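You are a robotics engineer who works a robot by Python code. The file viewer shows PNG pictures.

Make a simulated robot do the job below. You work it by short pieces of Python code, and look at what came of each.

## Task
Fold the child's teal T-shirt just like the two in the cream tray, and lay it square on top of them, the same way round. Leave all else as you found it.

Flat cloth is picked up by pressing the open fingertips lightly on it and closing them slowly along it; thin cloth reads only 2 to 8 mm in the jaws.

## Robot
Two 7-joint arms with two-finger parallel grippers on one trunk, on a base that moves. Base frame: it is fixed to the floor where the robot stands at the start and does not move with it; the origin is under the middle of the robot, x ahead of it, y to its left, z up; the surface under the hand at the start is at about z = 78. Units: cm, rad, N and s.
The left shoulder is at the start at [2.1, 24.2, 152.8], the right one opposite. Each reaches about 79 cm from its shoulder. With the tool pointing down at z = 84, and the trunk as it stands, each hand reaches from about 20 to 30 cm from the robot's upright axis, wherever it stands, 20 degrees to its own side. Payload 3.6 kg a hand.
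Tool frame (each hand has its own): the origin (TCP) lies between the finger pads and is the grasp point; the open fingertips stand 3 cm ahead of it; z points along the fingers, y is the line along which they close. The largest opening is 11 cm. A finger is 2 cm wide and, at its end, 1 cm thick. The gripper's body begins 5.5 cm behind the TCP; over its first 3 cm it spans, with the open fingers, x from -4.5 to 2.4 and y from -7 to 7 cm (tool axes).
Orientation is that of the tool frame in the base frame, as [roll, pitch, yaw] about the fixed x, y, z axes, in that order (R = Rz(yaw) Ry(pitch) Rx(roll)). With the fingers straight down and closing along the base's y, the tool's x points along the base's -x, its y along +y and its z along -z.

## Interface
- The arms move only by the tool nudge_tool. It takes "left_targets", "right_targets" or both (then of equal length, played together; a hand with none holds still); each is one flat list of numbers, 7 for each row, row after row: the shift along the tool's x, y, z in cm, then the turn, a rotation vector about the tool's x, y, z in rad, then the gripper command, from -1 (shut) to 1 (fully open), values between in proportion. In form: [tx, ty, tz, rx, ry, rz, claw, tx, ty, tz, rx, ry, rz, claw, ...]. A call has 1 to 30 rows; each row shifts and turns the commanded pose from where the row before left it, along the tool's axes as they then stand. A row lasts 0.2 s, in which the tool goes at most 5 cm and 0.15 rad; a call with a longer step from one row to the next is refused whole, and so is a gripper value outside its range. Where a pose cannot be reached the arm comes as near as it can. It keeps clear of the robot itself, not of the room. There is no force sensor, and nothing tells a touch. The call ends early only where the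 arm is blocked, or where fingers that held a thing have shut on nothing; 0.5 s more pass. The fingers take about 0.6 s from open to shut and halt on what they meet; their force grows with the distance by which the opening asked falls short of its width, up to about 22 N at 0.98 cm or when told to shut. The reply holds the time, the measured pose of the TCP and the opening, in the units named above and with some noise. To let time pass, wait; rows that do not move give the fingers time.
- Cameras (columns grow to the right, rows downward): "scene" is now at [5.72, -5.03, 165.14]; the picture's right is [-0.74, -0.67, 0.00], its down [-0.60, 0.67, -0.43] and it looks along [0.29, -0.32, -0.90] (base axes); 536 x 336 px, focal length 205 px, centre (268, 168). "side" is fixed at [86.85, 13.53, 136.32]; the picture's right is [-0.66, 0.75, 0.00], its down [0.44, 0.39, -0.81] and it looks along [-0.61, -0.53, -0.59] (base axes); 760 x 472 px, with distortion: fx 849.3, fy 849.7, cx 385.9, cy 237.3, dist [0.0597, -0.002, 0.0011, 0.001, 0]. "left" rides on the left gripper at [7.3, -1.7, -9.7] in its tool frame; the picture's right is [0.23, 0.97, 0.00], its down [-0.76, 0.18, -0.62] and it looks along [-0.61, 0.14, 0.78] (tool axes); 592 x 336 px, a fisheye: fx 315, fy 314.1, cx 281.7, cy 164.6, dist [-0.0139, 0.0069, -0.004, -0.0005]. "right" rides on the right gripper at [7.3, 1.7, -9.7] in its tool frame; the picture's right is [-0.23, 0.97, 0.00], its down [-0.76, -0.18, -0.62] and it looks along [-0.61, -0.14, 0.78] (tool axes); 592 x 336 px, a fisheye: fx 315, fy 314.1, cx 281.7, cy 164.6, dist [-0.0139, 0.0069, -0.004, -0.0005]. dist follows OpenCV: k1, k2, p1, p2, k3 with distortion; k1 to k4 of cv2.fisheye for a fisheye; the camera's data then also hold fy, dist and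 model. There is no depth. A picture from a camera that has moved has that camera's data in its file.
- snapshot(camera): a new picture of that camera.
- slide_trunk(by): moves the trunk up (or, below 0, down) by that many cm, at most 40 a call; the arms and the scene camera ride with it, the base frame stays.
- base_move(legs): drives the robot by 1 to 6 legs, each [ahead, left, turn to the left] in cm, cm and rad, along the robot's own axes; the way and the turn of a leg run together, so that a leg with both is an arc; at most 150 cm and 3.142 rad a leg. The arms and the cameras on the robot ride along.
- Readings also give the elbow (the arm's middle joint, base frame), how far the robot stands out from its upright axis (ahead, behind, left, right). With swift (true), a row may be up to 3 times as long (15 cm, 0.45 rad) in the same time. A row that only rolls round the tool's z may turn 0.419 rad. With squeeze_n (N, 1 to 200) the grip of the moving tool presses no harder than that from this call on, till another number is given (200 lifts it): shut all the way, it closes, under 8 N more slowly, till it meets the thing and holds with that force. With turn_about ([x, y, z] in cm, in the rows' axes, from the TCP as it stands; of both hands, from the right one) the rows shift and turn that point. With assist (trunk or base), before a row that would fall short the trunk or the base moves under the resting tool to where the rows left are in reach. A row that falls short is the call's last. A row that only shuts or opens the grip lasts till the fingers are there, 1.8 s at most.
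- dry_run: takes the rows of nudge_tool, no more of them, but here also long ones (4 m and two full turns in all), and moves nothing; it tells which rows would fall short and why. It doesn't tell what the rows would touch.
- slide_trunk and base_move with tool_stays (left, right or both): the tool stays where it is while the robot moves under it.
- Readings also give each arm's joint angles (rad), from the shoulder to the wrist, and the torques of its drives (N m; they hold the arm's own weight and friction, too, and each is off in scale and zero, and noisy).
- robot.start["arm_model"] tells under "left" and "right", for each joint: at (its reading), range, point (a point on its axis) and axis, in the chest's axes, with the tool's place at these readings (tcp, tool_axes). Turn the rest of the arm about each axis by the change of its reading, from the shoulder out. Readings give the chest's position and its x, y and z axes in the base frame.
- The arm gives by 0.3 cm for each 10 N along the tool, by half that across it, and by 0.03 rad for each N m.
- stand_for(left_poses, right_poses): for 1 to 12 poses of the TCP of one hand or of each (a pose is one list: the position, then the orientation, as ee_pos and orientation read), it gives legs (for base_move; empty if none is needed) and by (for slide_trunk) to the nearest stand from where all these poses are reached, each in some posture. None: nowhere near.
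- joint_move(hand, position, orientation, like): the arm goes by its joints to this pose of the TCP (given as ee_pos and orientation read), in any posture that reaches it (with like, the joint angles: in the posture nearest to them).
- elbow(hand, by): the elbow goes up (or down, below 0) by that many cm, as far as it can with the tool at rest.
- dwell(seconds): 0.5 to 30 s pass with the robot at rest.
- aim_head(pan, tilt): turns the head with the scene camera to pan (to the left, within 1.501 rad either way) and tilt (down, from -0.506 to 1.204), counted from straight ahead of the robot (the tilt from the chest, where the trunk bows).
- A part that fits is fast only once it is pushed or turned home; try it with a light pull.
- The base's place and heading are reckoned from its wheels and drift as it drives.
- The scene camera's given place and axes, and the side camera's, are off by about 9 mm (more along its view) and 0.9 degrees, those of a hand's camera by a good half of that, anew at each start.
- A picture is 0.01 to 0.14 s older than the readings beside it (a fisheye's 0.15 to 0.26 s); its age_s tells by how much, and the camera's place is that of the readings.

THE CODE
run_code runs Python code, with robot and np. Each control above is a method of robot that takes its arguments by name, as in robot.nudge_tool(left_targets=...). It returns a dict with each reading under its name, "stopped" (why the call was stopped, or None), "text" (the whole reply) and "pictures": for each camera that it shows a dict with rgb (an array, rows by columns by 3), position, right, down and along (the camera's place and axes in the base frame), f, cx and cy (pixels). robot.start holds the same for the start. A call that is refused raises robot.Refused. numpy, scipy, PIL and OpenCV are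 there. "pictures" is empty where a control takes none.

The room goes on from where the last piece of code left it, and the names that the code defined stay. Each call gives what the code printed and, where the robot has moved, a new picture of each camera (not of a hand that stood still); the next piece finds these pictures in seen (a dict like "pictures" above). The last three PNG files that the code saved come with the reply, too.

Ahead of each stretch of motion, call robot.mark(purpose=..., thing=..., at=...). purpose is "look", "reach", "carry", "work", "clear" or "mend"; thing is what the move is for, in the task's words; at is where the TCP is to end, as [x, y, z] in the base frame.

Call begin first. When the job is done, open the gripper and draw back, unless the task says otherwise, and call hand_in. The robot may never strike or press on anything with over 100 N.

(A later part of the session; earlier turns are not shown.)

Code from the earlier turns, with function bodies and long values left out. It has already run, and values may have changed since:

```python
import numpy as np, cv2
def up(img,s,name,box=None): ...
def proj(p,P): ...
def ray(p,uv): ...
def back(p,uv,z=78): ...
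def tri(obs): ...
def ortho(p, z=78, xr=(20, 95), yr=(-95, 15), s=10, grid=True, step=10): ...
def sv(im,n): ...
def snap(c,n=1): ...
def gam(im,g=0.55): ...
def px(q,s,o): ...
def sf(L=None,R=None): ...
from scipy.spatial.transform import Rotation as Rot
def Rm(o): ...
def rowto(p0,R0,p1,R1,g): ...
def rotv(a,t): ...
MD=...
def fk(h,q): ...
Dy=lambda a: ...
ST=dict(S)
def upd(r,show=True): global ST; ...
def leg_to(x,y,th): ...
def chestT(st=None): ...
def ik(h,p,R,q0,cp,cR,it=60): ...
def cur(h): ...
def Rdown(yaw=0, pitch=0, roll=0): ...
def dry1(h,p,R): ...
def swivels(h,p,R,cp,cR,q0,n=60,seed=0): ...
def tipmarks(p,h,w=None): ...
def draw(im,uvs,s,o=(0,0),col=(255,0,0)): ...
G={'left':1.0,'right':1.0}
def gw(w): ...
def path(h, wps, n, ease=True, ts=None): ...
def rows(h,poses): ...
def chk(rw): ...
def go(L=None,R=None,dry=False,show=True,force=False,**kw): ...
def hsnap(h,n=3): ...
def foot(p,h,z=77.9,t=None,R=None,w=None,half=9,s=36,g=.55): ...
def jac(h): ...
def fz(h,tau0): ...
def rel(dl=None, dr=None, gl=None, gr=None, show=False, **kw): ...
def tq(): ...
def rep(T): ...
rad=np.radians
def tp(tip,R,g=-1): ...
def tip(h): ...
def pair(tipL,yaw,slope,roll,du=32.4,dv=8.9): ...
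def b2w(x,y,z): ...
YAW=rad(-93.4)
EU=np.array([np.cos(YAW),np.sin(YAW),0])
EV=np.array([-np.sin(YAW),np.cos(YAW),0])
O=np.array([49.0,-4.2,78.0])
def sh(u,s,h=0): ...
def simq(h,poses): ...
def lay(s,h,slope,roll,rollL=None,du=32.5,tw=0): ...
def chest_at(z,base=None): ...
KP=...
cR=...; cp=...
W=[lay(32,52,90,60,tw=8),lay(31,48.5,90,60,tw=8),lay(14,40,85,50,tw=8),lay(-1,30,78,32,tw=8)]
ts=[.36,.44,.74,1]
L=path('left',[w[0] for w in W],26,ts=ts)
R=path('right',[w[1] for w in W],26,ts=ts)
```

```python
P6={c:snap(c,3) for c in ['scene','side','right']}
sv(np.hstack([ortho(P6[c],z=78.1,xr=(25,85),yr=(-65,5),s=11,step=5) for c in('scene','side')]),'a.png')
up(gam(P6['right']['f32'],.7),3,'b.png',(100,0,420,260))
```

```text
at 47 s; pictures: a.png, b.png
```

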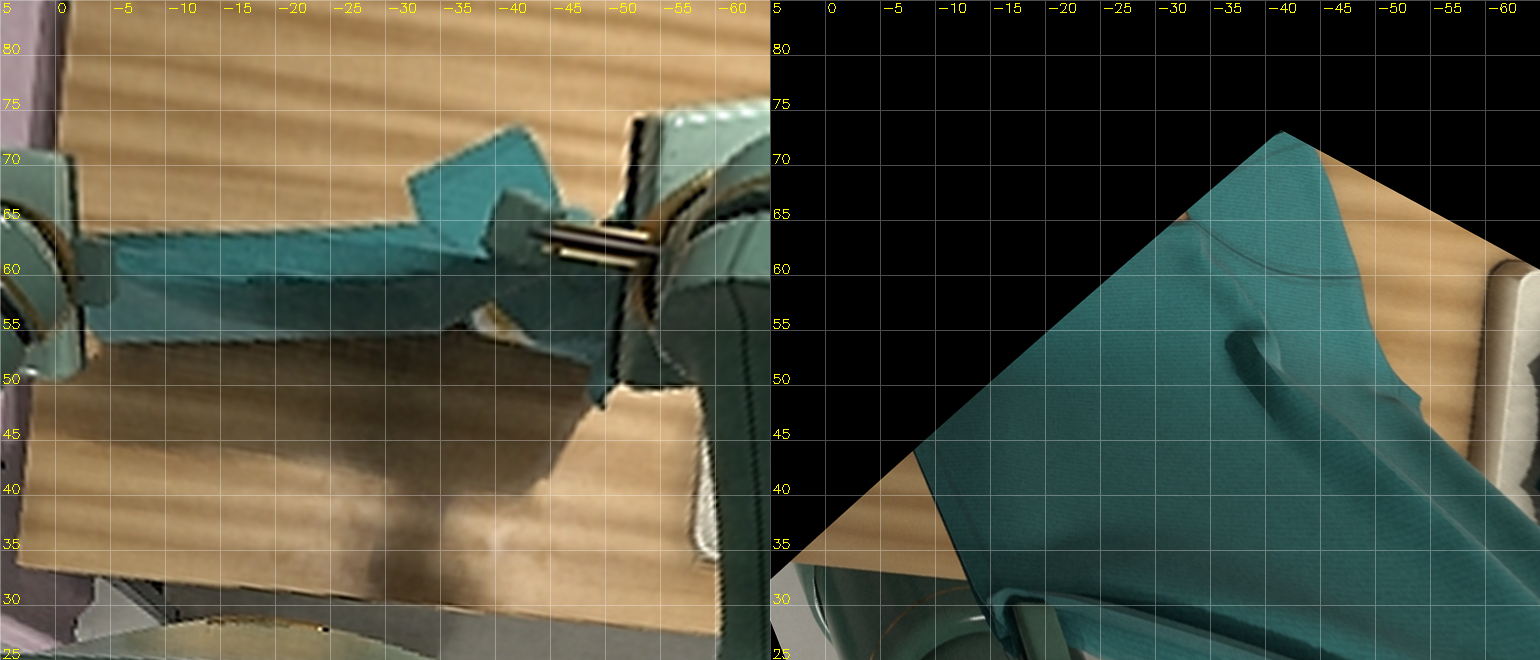

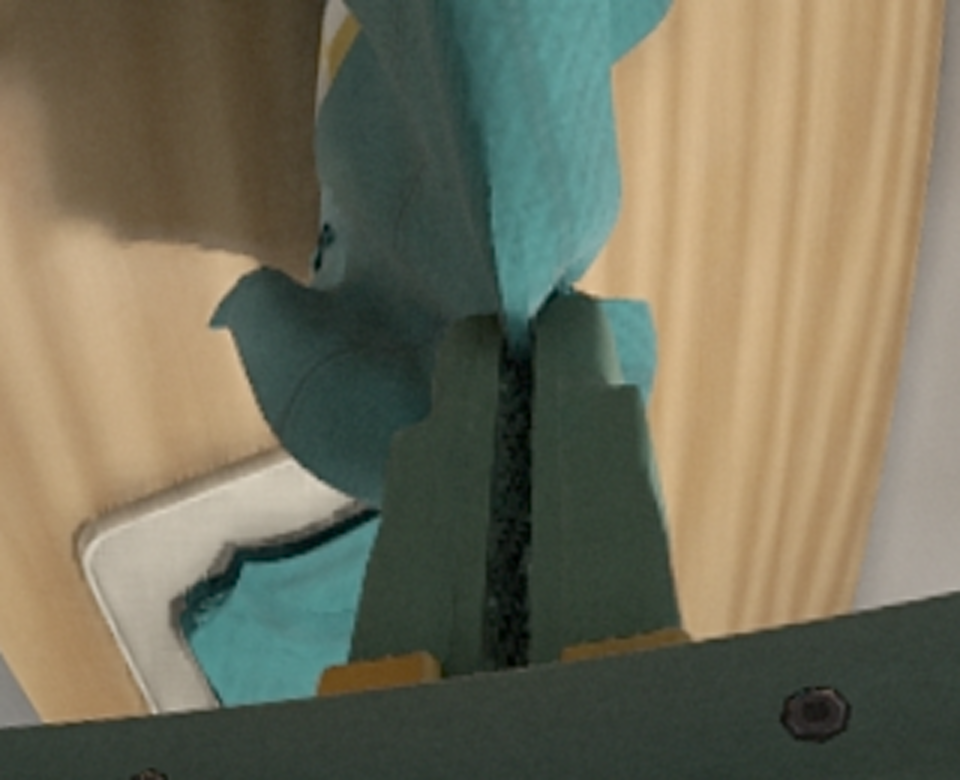

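```python
def setframe(o,yaw):
    global O,YAW,EU,EV
    O=np.array([o[0],o[1],78.0]);YAW=rad(yaw);EU=np.array([np.cos(YAW),np.sin(YAW),0]);EV=np.array([-np.sin(YAW),np.cos(YAW),0])
setframe((45.8,-3.8),-88)
def hp(u,s,h,roll=0,tw=0,g=-1,pitch=0): return tp(sh(u,s,h),Rdown(YAW+rad(tw),rad(pitch),rad(roll)),g)
L=path('left',[hp(2.4,-5.0,11.5,15),hp(2.4,-10.2,3.5,0)],16,ts=[.5,1])
R=path('right',[hp(35.1,-7.5,20,15,3),hp(35.2,-14.8,10.5,0,3)],16,ts=[.5,1])
r=go(L,R)
if r:
    P7={c:snap(c,3) for c in ['scene','side']}
    sv(np.hstack([ortho(P7[c],z=78.1,xr=(25,85),yr=(-65,5),s=11,step=5) for c in('scene','side')]),'a.png')
```

```text
t 50.1 stopped None
  left [35.73, -6.68, 84.47] [3.138, -0.002, 1.604] w 0.37 q [0.955, 0.422, -2.149, 1.583, 1.051, -1.031, 0.449] elb [36.41, 14.29, 123.4]
  right [32.18, -39.41, 91.59] [-3.136, 0.0, 1.653] w 0.34 q [-0.201, 0.288, -0.408, 1.939, 0.827, -1.988, 2.557] elb [5.59, -50.5, 112.11]
  base [9.07, -18.96, -0.055] chest [9.55, -18.86, 142.21] [0.9979, -0.0623, -0.0184] out [33.0, 31.0, 42.0, 39.0] trunk [-53.5, 22.8]
at 51 s; pictures: scene, right, left, side, a.png
```

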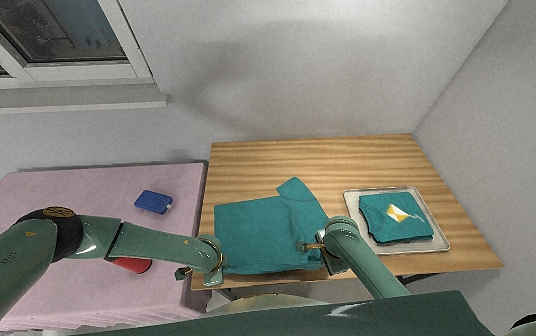

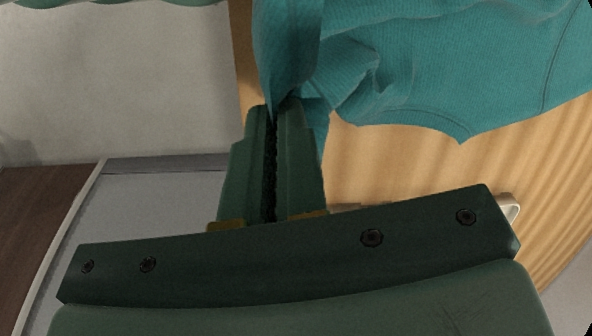

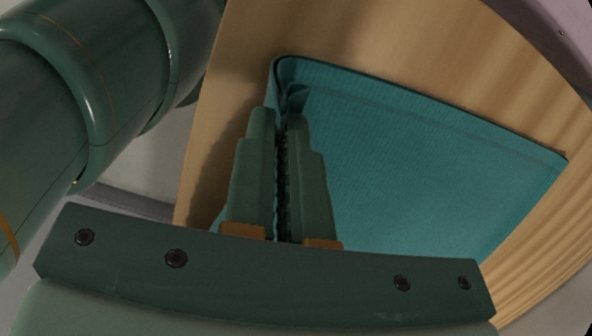

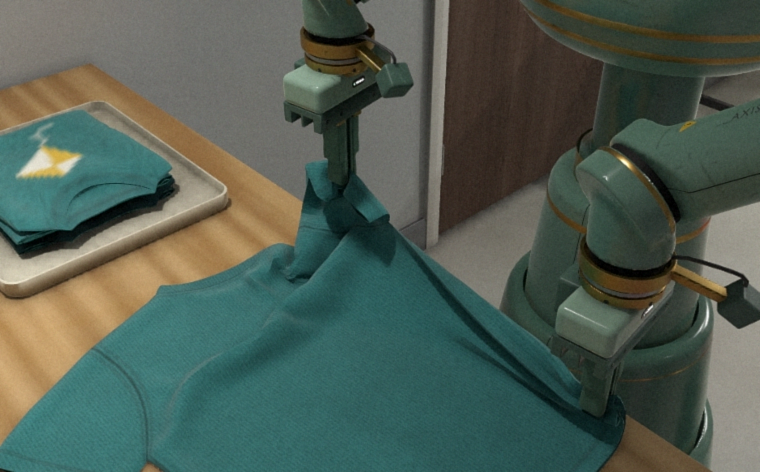

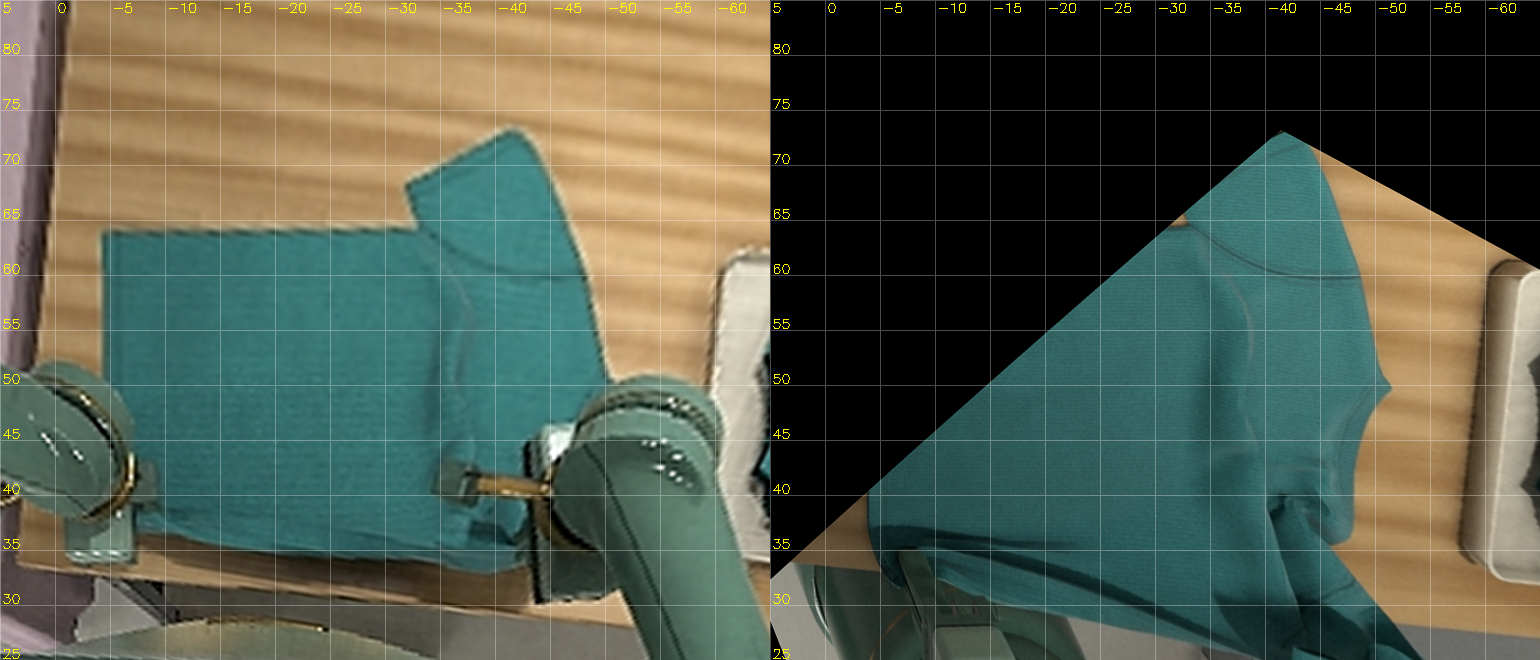

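```python
P7['right']=hsnap('right',4);P7['left']=hsnap('left',3)
up(gam(P7['side']['f32'],.7),5,'a.png',(130,150,420,400))
up(gam(P7['right']['f32'],.8),4,'b.png',(230,0,592,200))
```

```text
at 51 s; pictures: a.png, b.png
```

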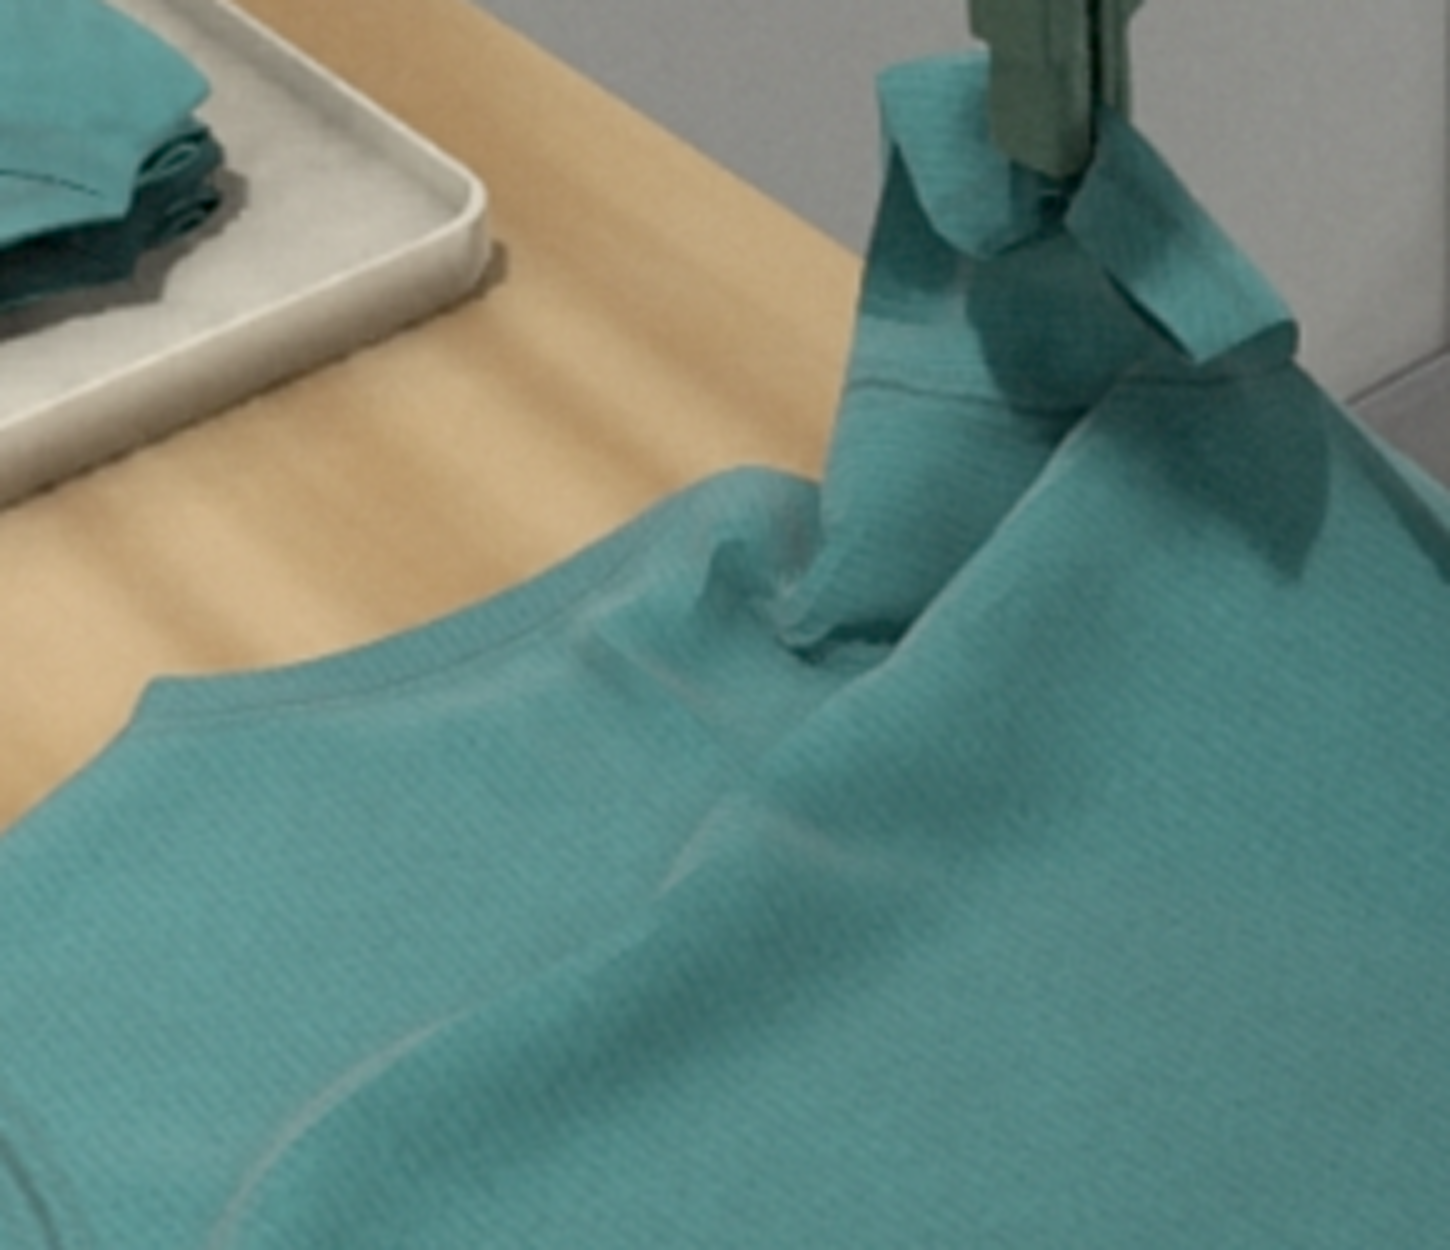

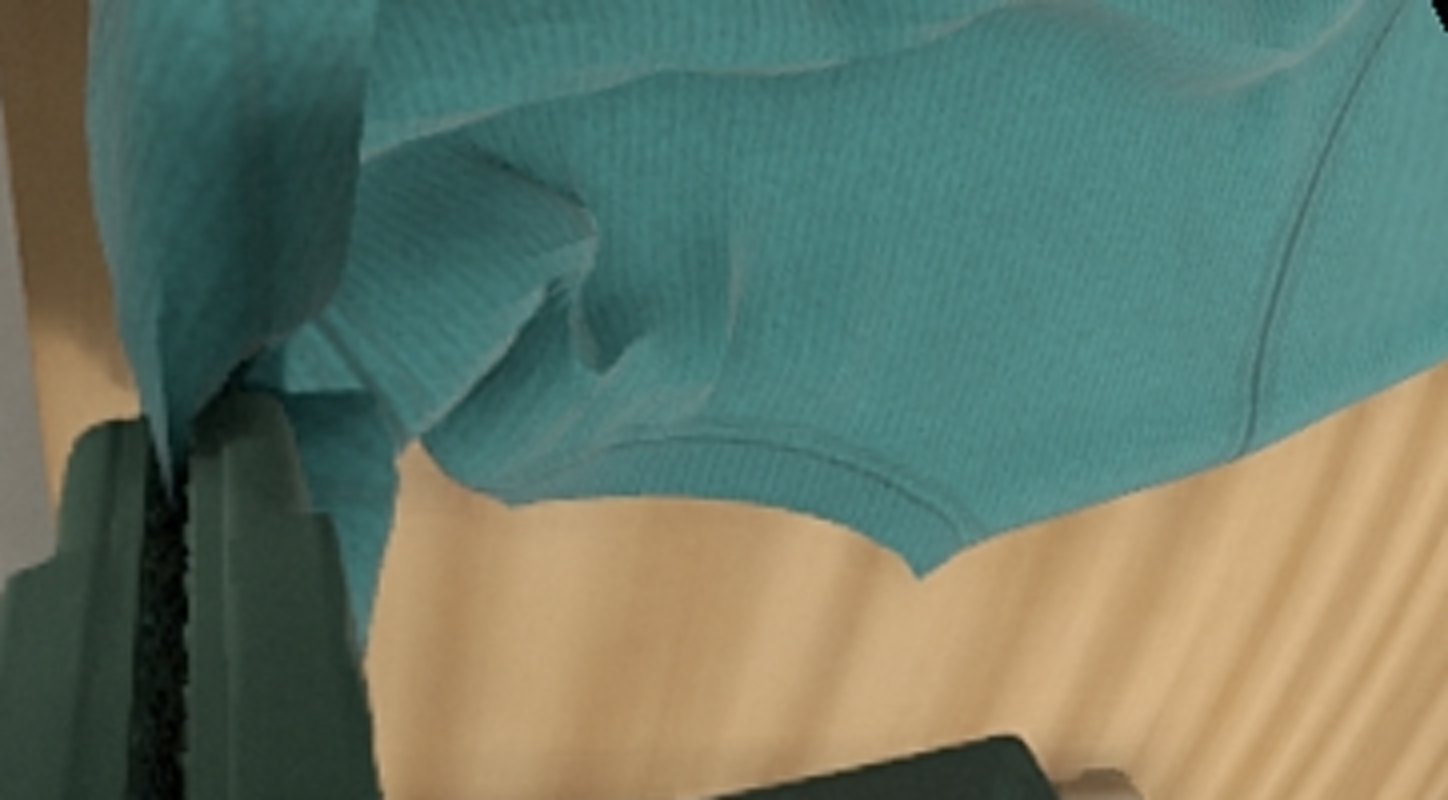

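```python
print('far hem',back(P7['left'],(569,159),78.2).round(1),'hem pt',back(P7['left'],(400,82),78.2).round(1))
print('far neck',back(P7['right'],px((920,578),4,(230,0)),78.2).round(1),'near neck',back(P7['right'],px((510,505),4,(230,0)),78.4).round(1),'far sh',back(P7['right'],px((1245,457),4,(230,0)),78.2).round(1))
setframe((45.6,-4.3),-89)
robot.mark(purpose='work',thing="teal T-shirt: fold the first side onto the back",at=[46,-39.5,82])
L=path('left',[hp(2.4,-9.4,4.0,18),hp(2.4,-8.2,3.8,32),hp(2.4,-7.2,3.0,38),hp(2.4,-7.6,1.6,38)],18,ts=[.3,.58,.8,1])
R=path('right',[hp(35.0,-7.5,11.2,18,3),hp(35.0,-1.2,7.6,32,2),hp(35.1,1.6,4.2,38,0),hp(35.1,1.3,1.8,38,0)],18,ts=[.3,.58,.8,1])
r=go(L,R)
```

```text
far hem [62.6 -3.9 78.2] hem pt [42.2 -3.8 78.2]
far neck [ 48.8 -50.   78.2] near neck [ 37.9 -46.6  78.4] far sh [ 59.4 -47.1  78.2]
t 54.9 stopped None
  left [36.19, -6.78, 82.03] [2.482, 0.004, 1.59] w 0.37 q [0.661, 0.367, -2.154, 1.489, 0.225, -1.463, 1.117] elb [30.31, 13.01, 117.18]
  right [45.7, -39.34, 82.25] [2.48, -0.003, 1.59] w 0.32 q [-0.033, 0.239, -0.527, 1.318, -0.068, -0.67, 2.429] elb [10.6, -49.1, 111.41]
  base [9.07, -18.96, -0.055] chest [9.53, -18.82, 142.19] [0.9979, -0.0623, -0.0183] out [41.0, 31.0, 41.0, 38.0] trunk [-53.5, 22.8]
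at 55 s; pictures: scene, right, left, side
```

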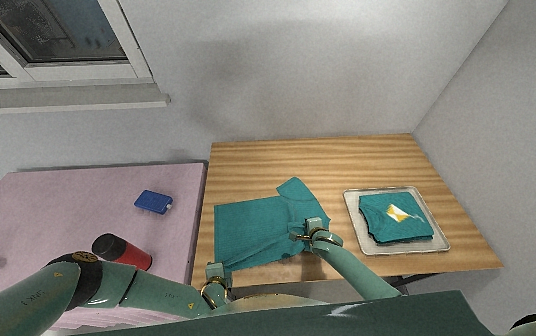

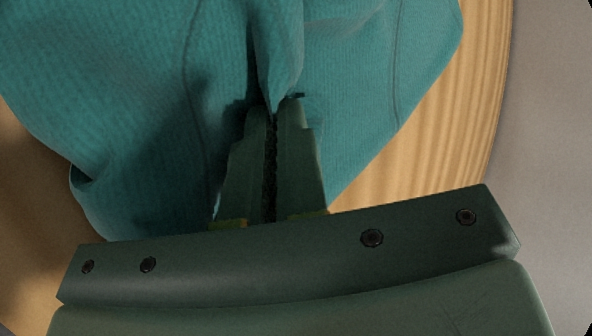

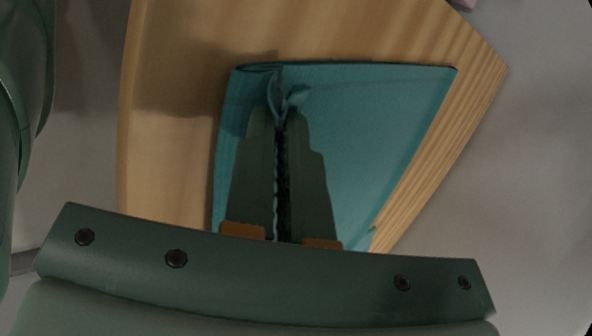

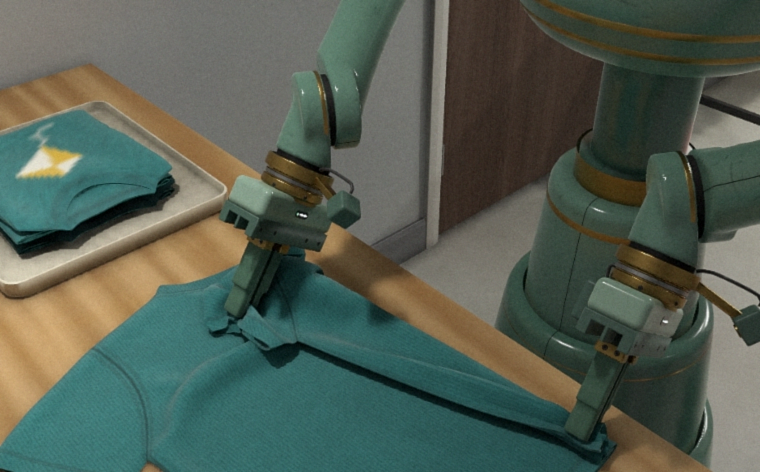

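```python
P8={c:snap(c,3) for c in ['scene','side']};P8['right']=hsnap('right');P8['left']=hsnap('left')
def og(p,g=.75,**k):
    q=dict(p);q['rgb']=gam(p['f32'],g);return ortho(q,**k)
sv(np.vstack([og(P8[c],z=78.5,xr=(27,67),yr=(-58,2),s=18,step=5) for c in('scene','side')]),'a.png')
sv(np.hstack([og(P8['left'],z=78.5,xr=(27,67),yr=(-30,2),s=20,step=5),og(P8['right'],z=78.5,xr=(27,67),yr=(-58,-26),s=20,step=5)]),'b.png')
up(gam(P8['side']['f32'],.7),3,'c.png',(140,220,640,472))
```

```text
at 55 s; pictures: a.png, b.png, c.png
```

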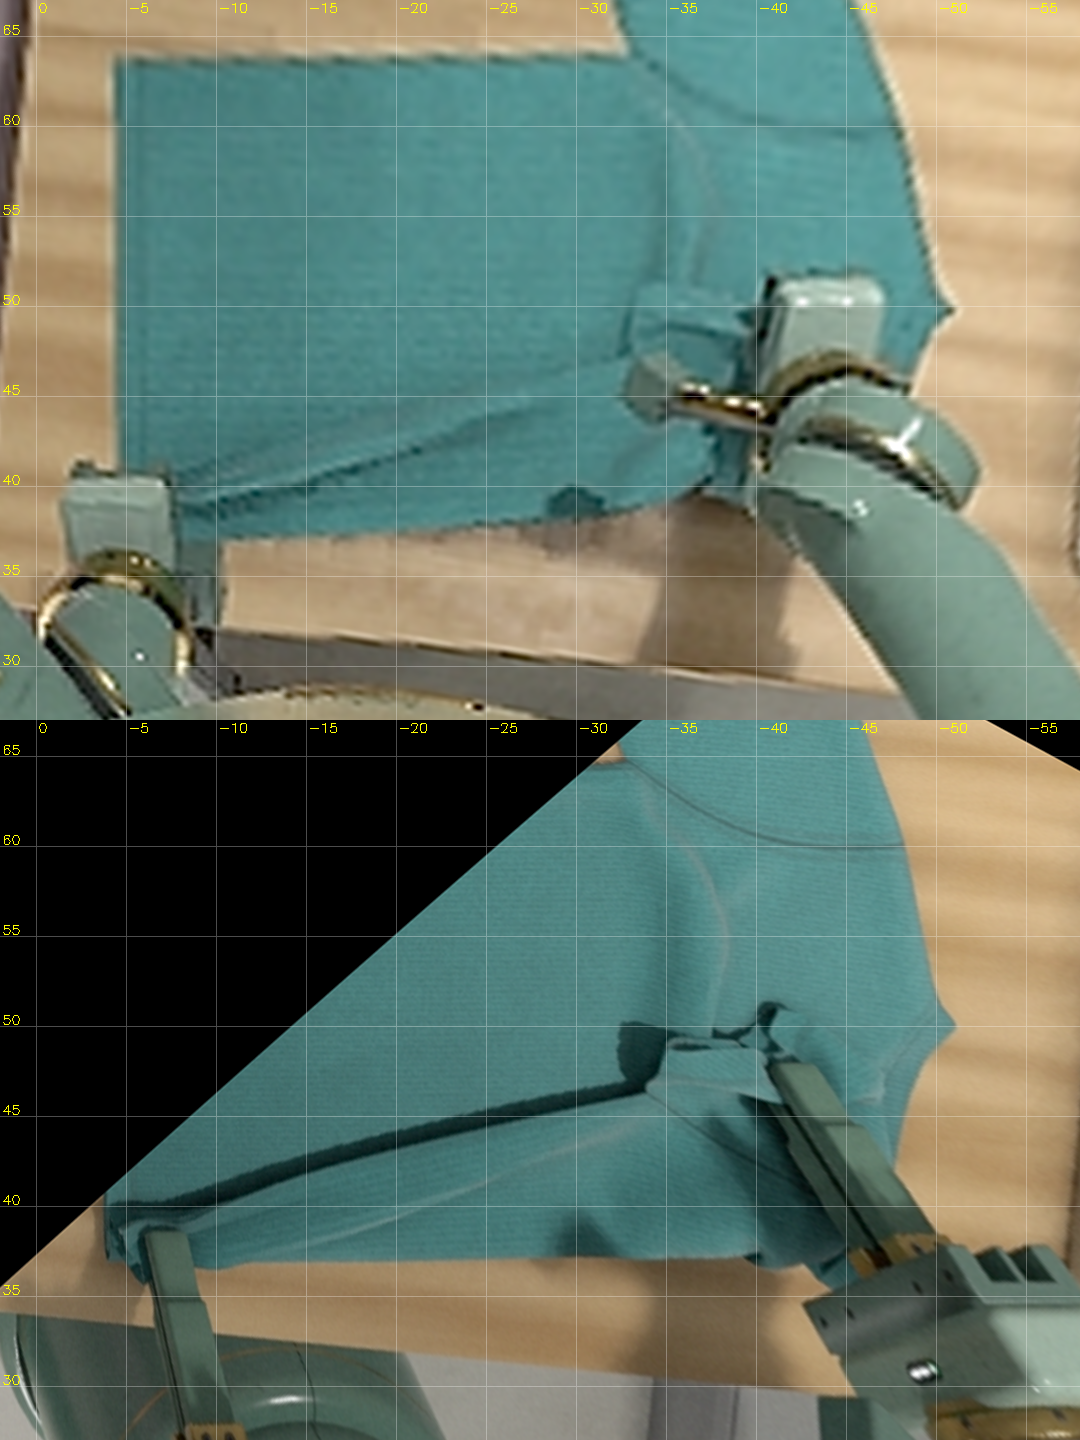

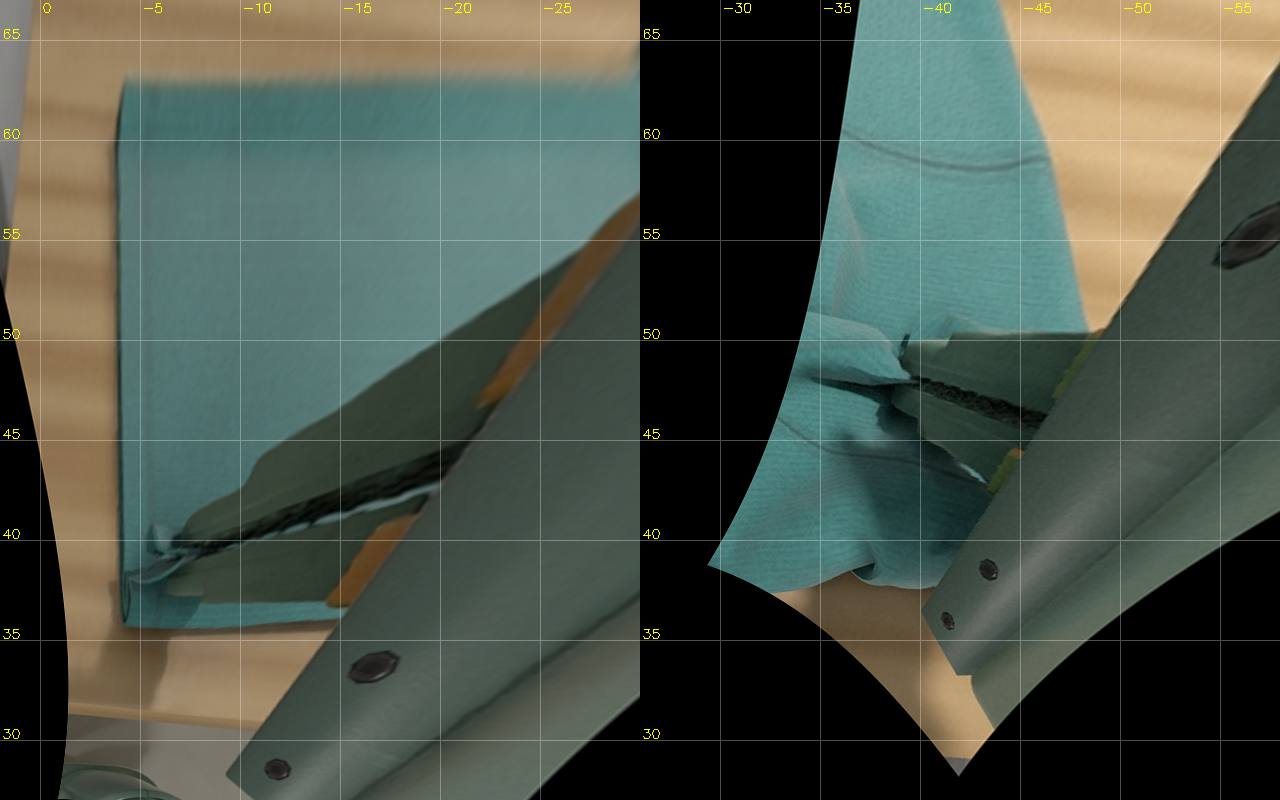

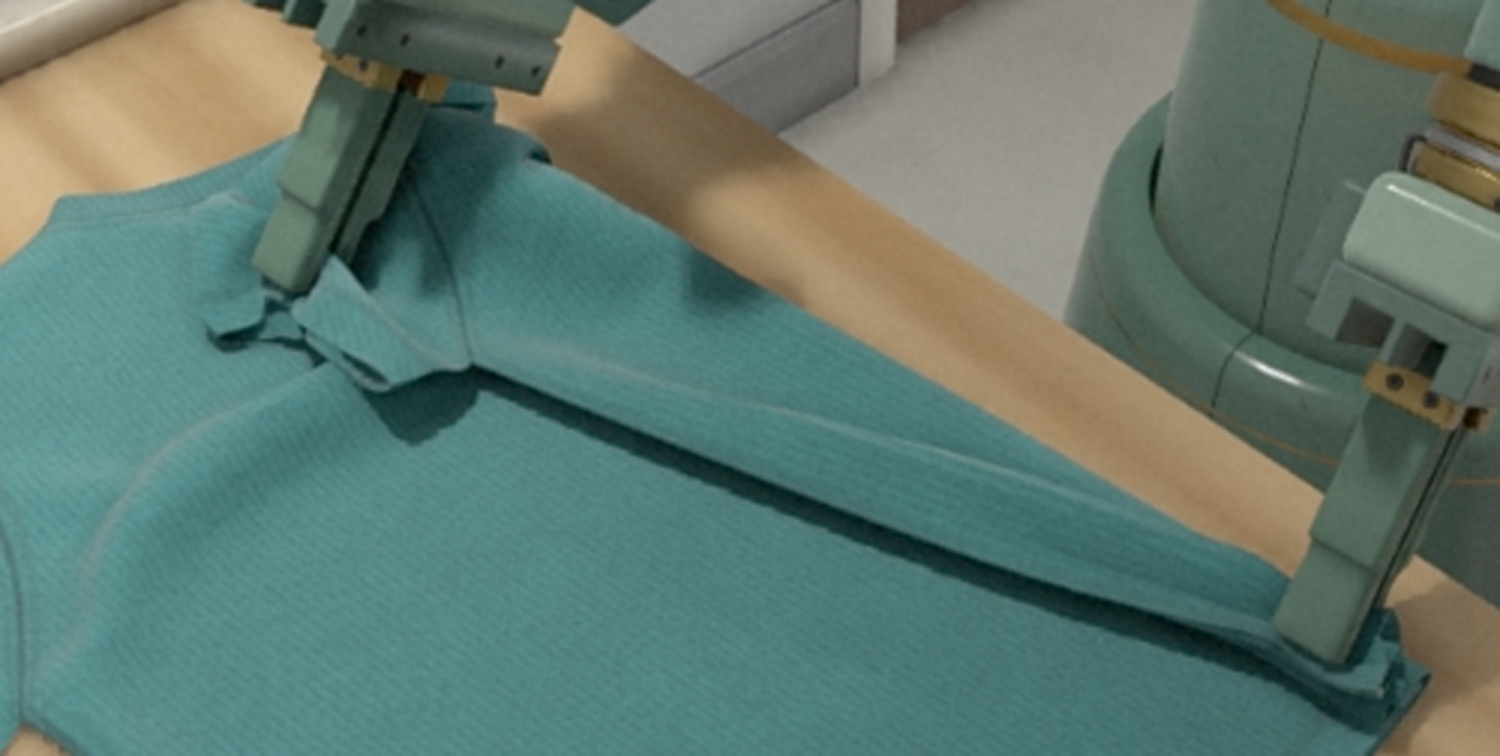

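```python
robot.mark(purpose='clear',thing="teal T-shirt: let the sleeve go",at=[42,-47,87])
R=path('right',[hp(35.1,-0.6,1.9,38),hp(35.1,0.7,3.0,38,0,gw(3.8)),hp(37,-1.5,7,25,0,gw(3.8)),hp(43.5,-4,6.5,0,0,gw(3))],17,ts=[.25,.5,.72,1])
r=go(None,R)
P9={c:snap(c,3) for c in ['scene','side']};P9['right']=hsnap('right')
sv(np.hstack([og(P9[c],z=78.5,xr=(27,67),yr=(-60,-26),s=20,step=5) for c in('side','right')]),'b.png')
up(gam(P9['side']['f32'],.7),3,'c.png',(100,190,600,472))
```

```text
t 58.7 stopped None
  left [36.22, -6.79, 82.01] [2.484, 0.003, 1.591] w 0.37 q [0.661, 0.365, -2.154, 1.485, 0.225, -1.461, 1.117] elb [30.31, 13.01, 117.18]
  right [42.36, -47.87, 87.37] [3.142, 0.0, 1.589] w 3.07 q [0.113, 0.379, -0.384, 1.47, 0.915, -1.714, 2.332] elb [14.79, -53.91, 113.21]
  base [9.07, -18.96, -0.055] chest [9.56, -18.85, 142.23] [0.9979, -0.0623, -0.0184] out [41.0, 31.0, 41.0, 42.0] trunk [-53.5, 22.8]
at 59 s; pictures: scene, right, side, b.png, c.png
```

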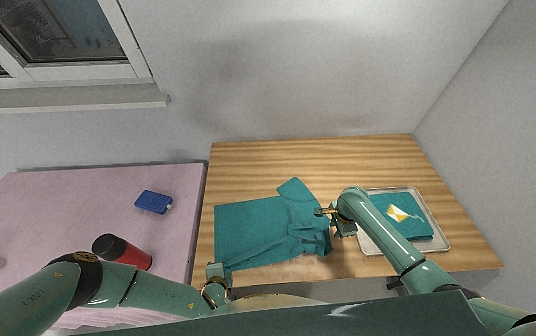

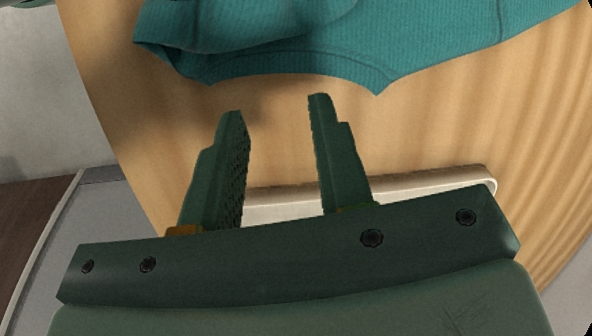

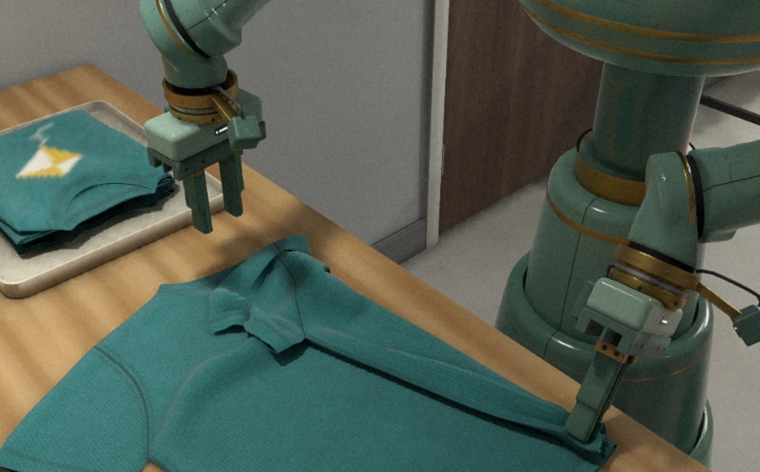

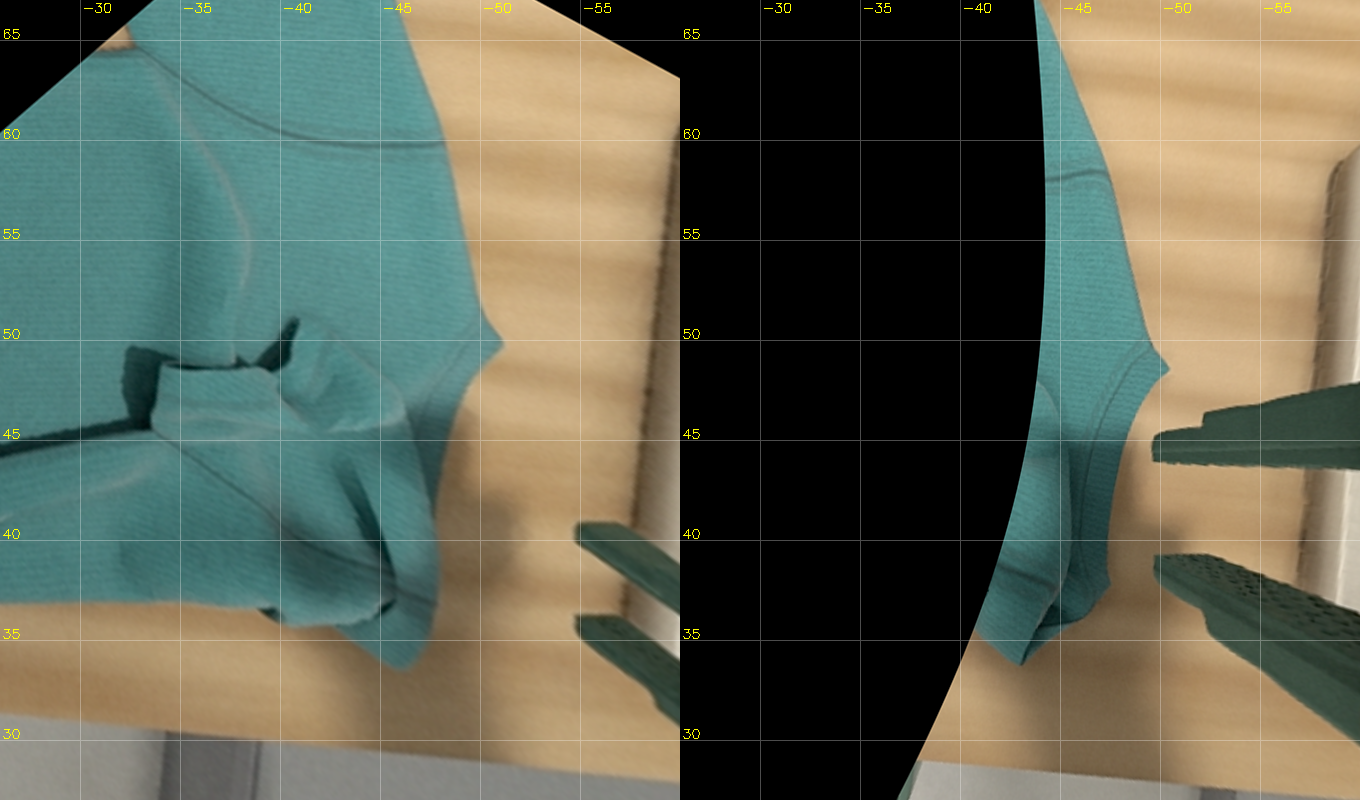

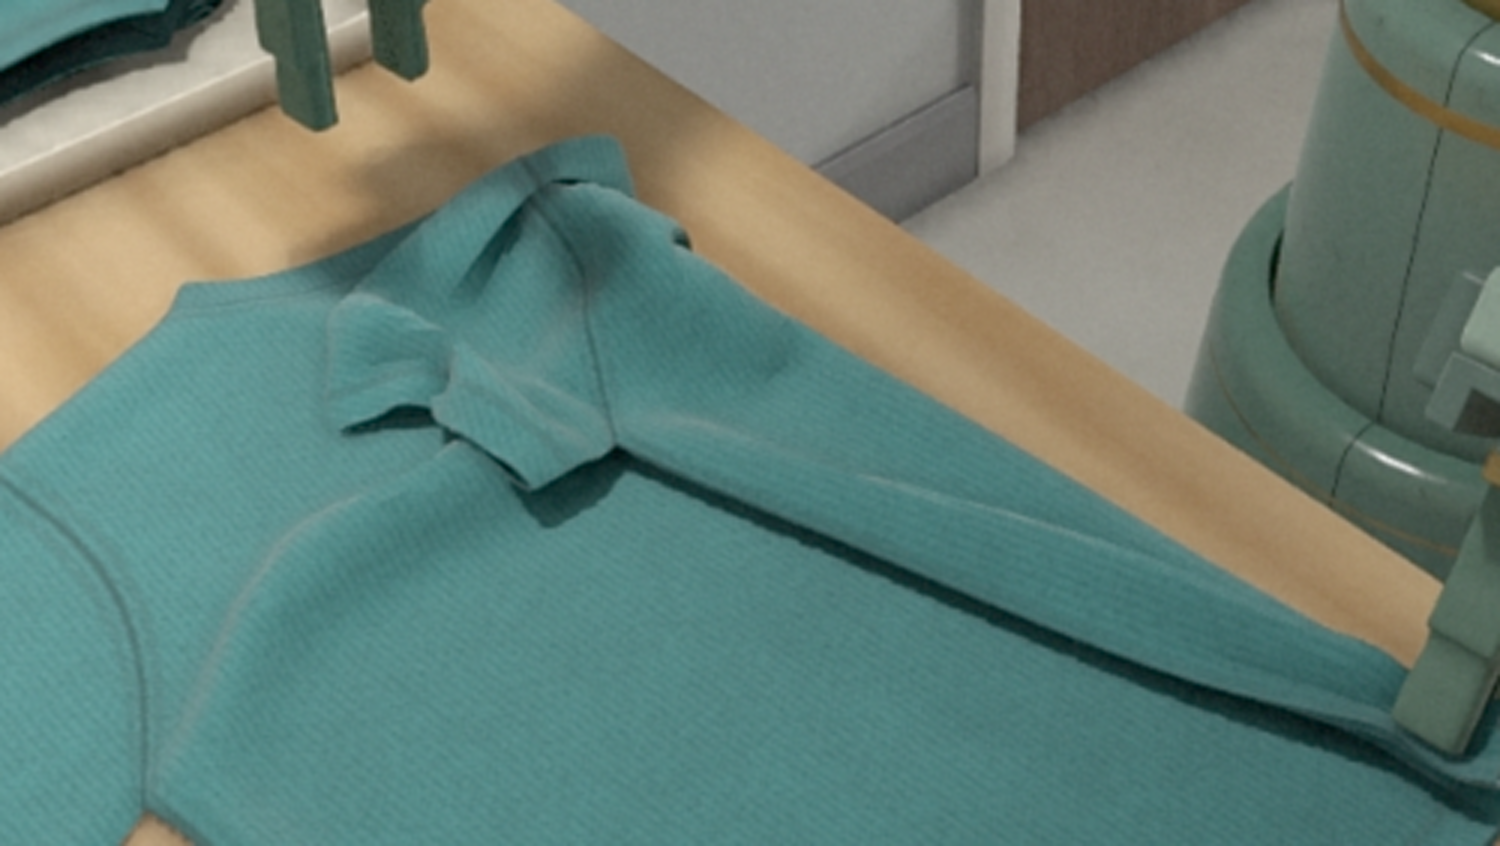

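```python
robot.mark(purpose='mend',thing="teal T-shirt: stroke the pleated collar flat",at=[46.2,-51.7,81])
Rc=Rdown(rad(-90-16))
R=path('right',[tp([43.6,-47.6,81],Rc,gw(9.4)),tp([43.6,-47.6,78.5],Rc,gw(9.4))],8,ts=[.6,1])
r=go(None,R,show=False);T0=tq();rep(T0)
rel(None,[[0,0,-.3],[0,0,-.3]]);rep(T0)
p=hsnap('right');sv(foot(p,'right',z=78.15,half=11,s=36),'a.png')
```

```text
61.0 [('left', [36.2, -6.78, 81.99], 0.37, (-0.0, array([-0., -0., -0.]))), ('right', [43.55, -47.68, 81.54], 9.38, (-0.0, array([-0., -0., -0.])))]
61.7 [('left', [36.18, -6.77, 82.03], 0.37, (2.6, array([-0.7,  1.5,  5.3]))), ('right', [43.6, -47.63, 81.25], 9.38, (6.0, array([-0.2, -0.9,  6.4])))]
at 62 s; pictures: scene, right, side, a.png
```

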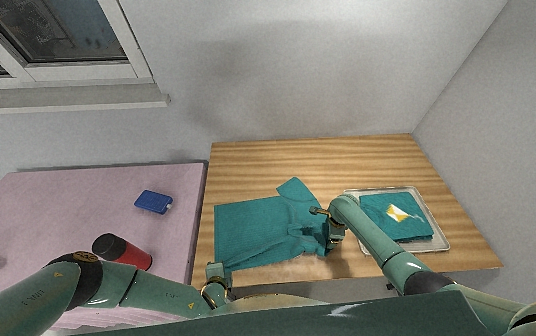

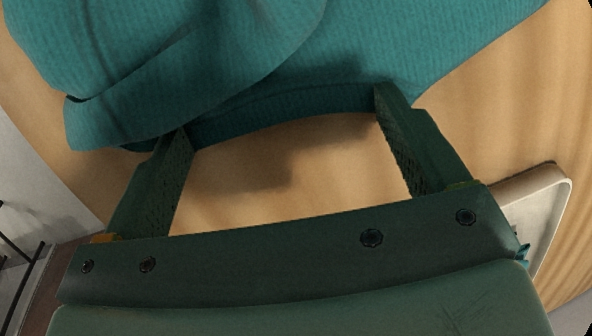

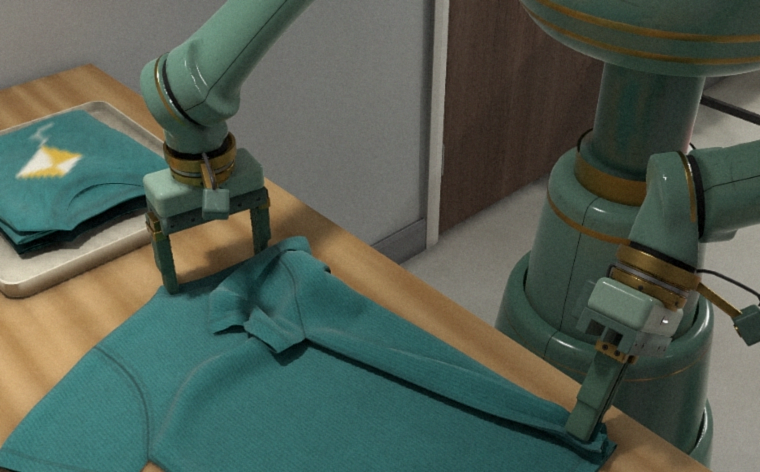

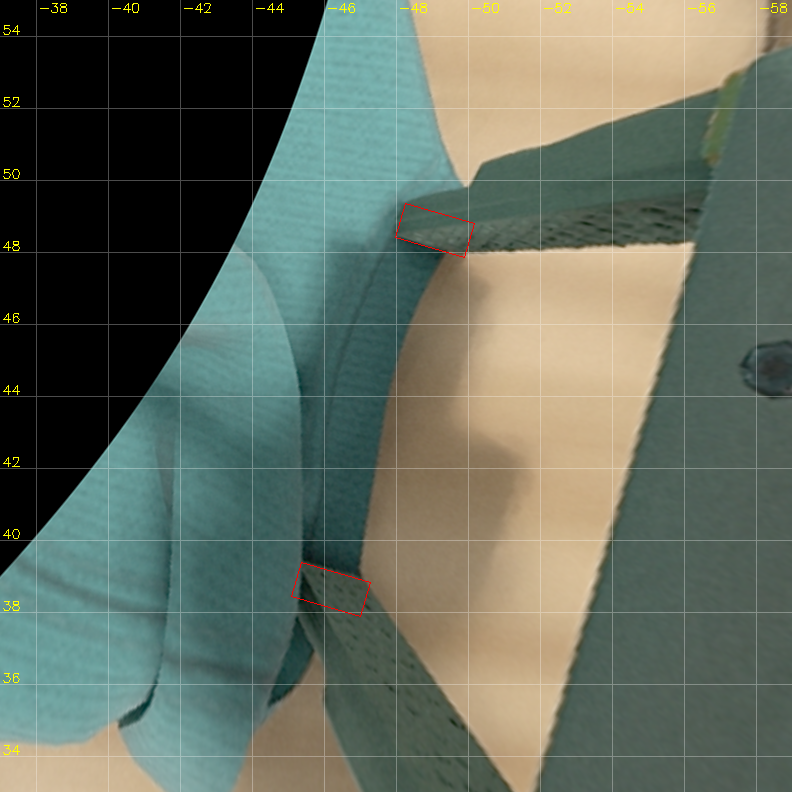

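```python
def relp(h,steps):
    # steps: (base shift, base rotation vector, grip) for each row, from the commanded pose
    p,R=cur(h);out=[]
    for d,w,g in steps:
        p=p+np.array(d,float);R=Rot.from_rotvec(w).as_matrix()@R;out.append((p,R,g))
    return out
n=8;R=relp('right',[([2.6/n,-4.3/n,0],[0,0,rad(17)/n],G['right'])]*n)
r=go(None,R,show=False,force=True);rep(T0)
P10={c:snap(c,3) for c in ['scene','side']};P10['right']=hsnap('right')
sv(np.hstack([og(P10[c],z=78.5,xr=(27,77),yr=(-60,-22),s=17,step=5) for c in('scene','side')]),'b.png')
up(gam(P10['side']['f32'],.7),3,'c.png',(100,190,600,472))
```

```text
63.8 [('left', [36.18, -6.76, 82.01], 0.37, (1.7, array([-0.4,  0.4,  2.8]))), ('right', [46.23, -51.78, 81.22], 9.38, (2.5, array([-5. ,  4.4, 11.1])))]
at 64 s; pictures: scene, right, side, b.png, c.png
```

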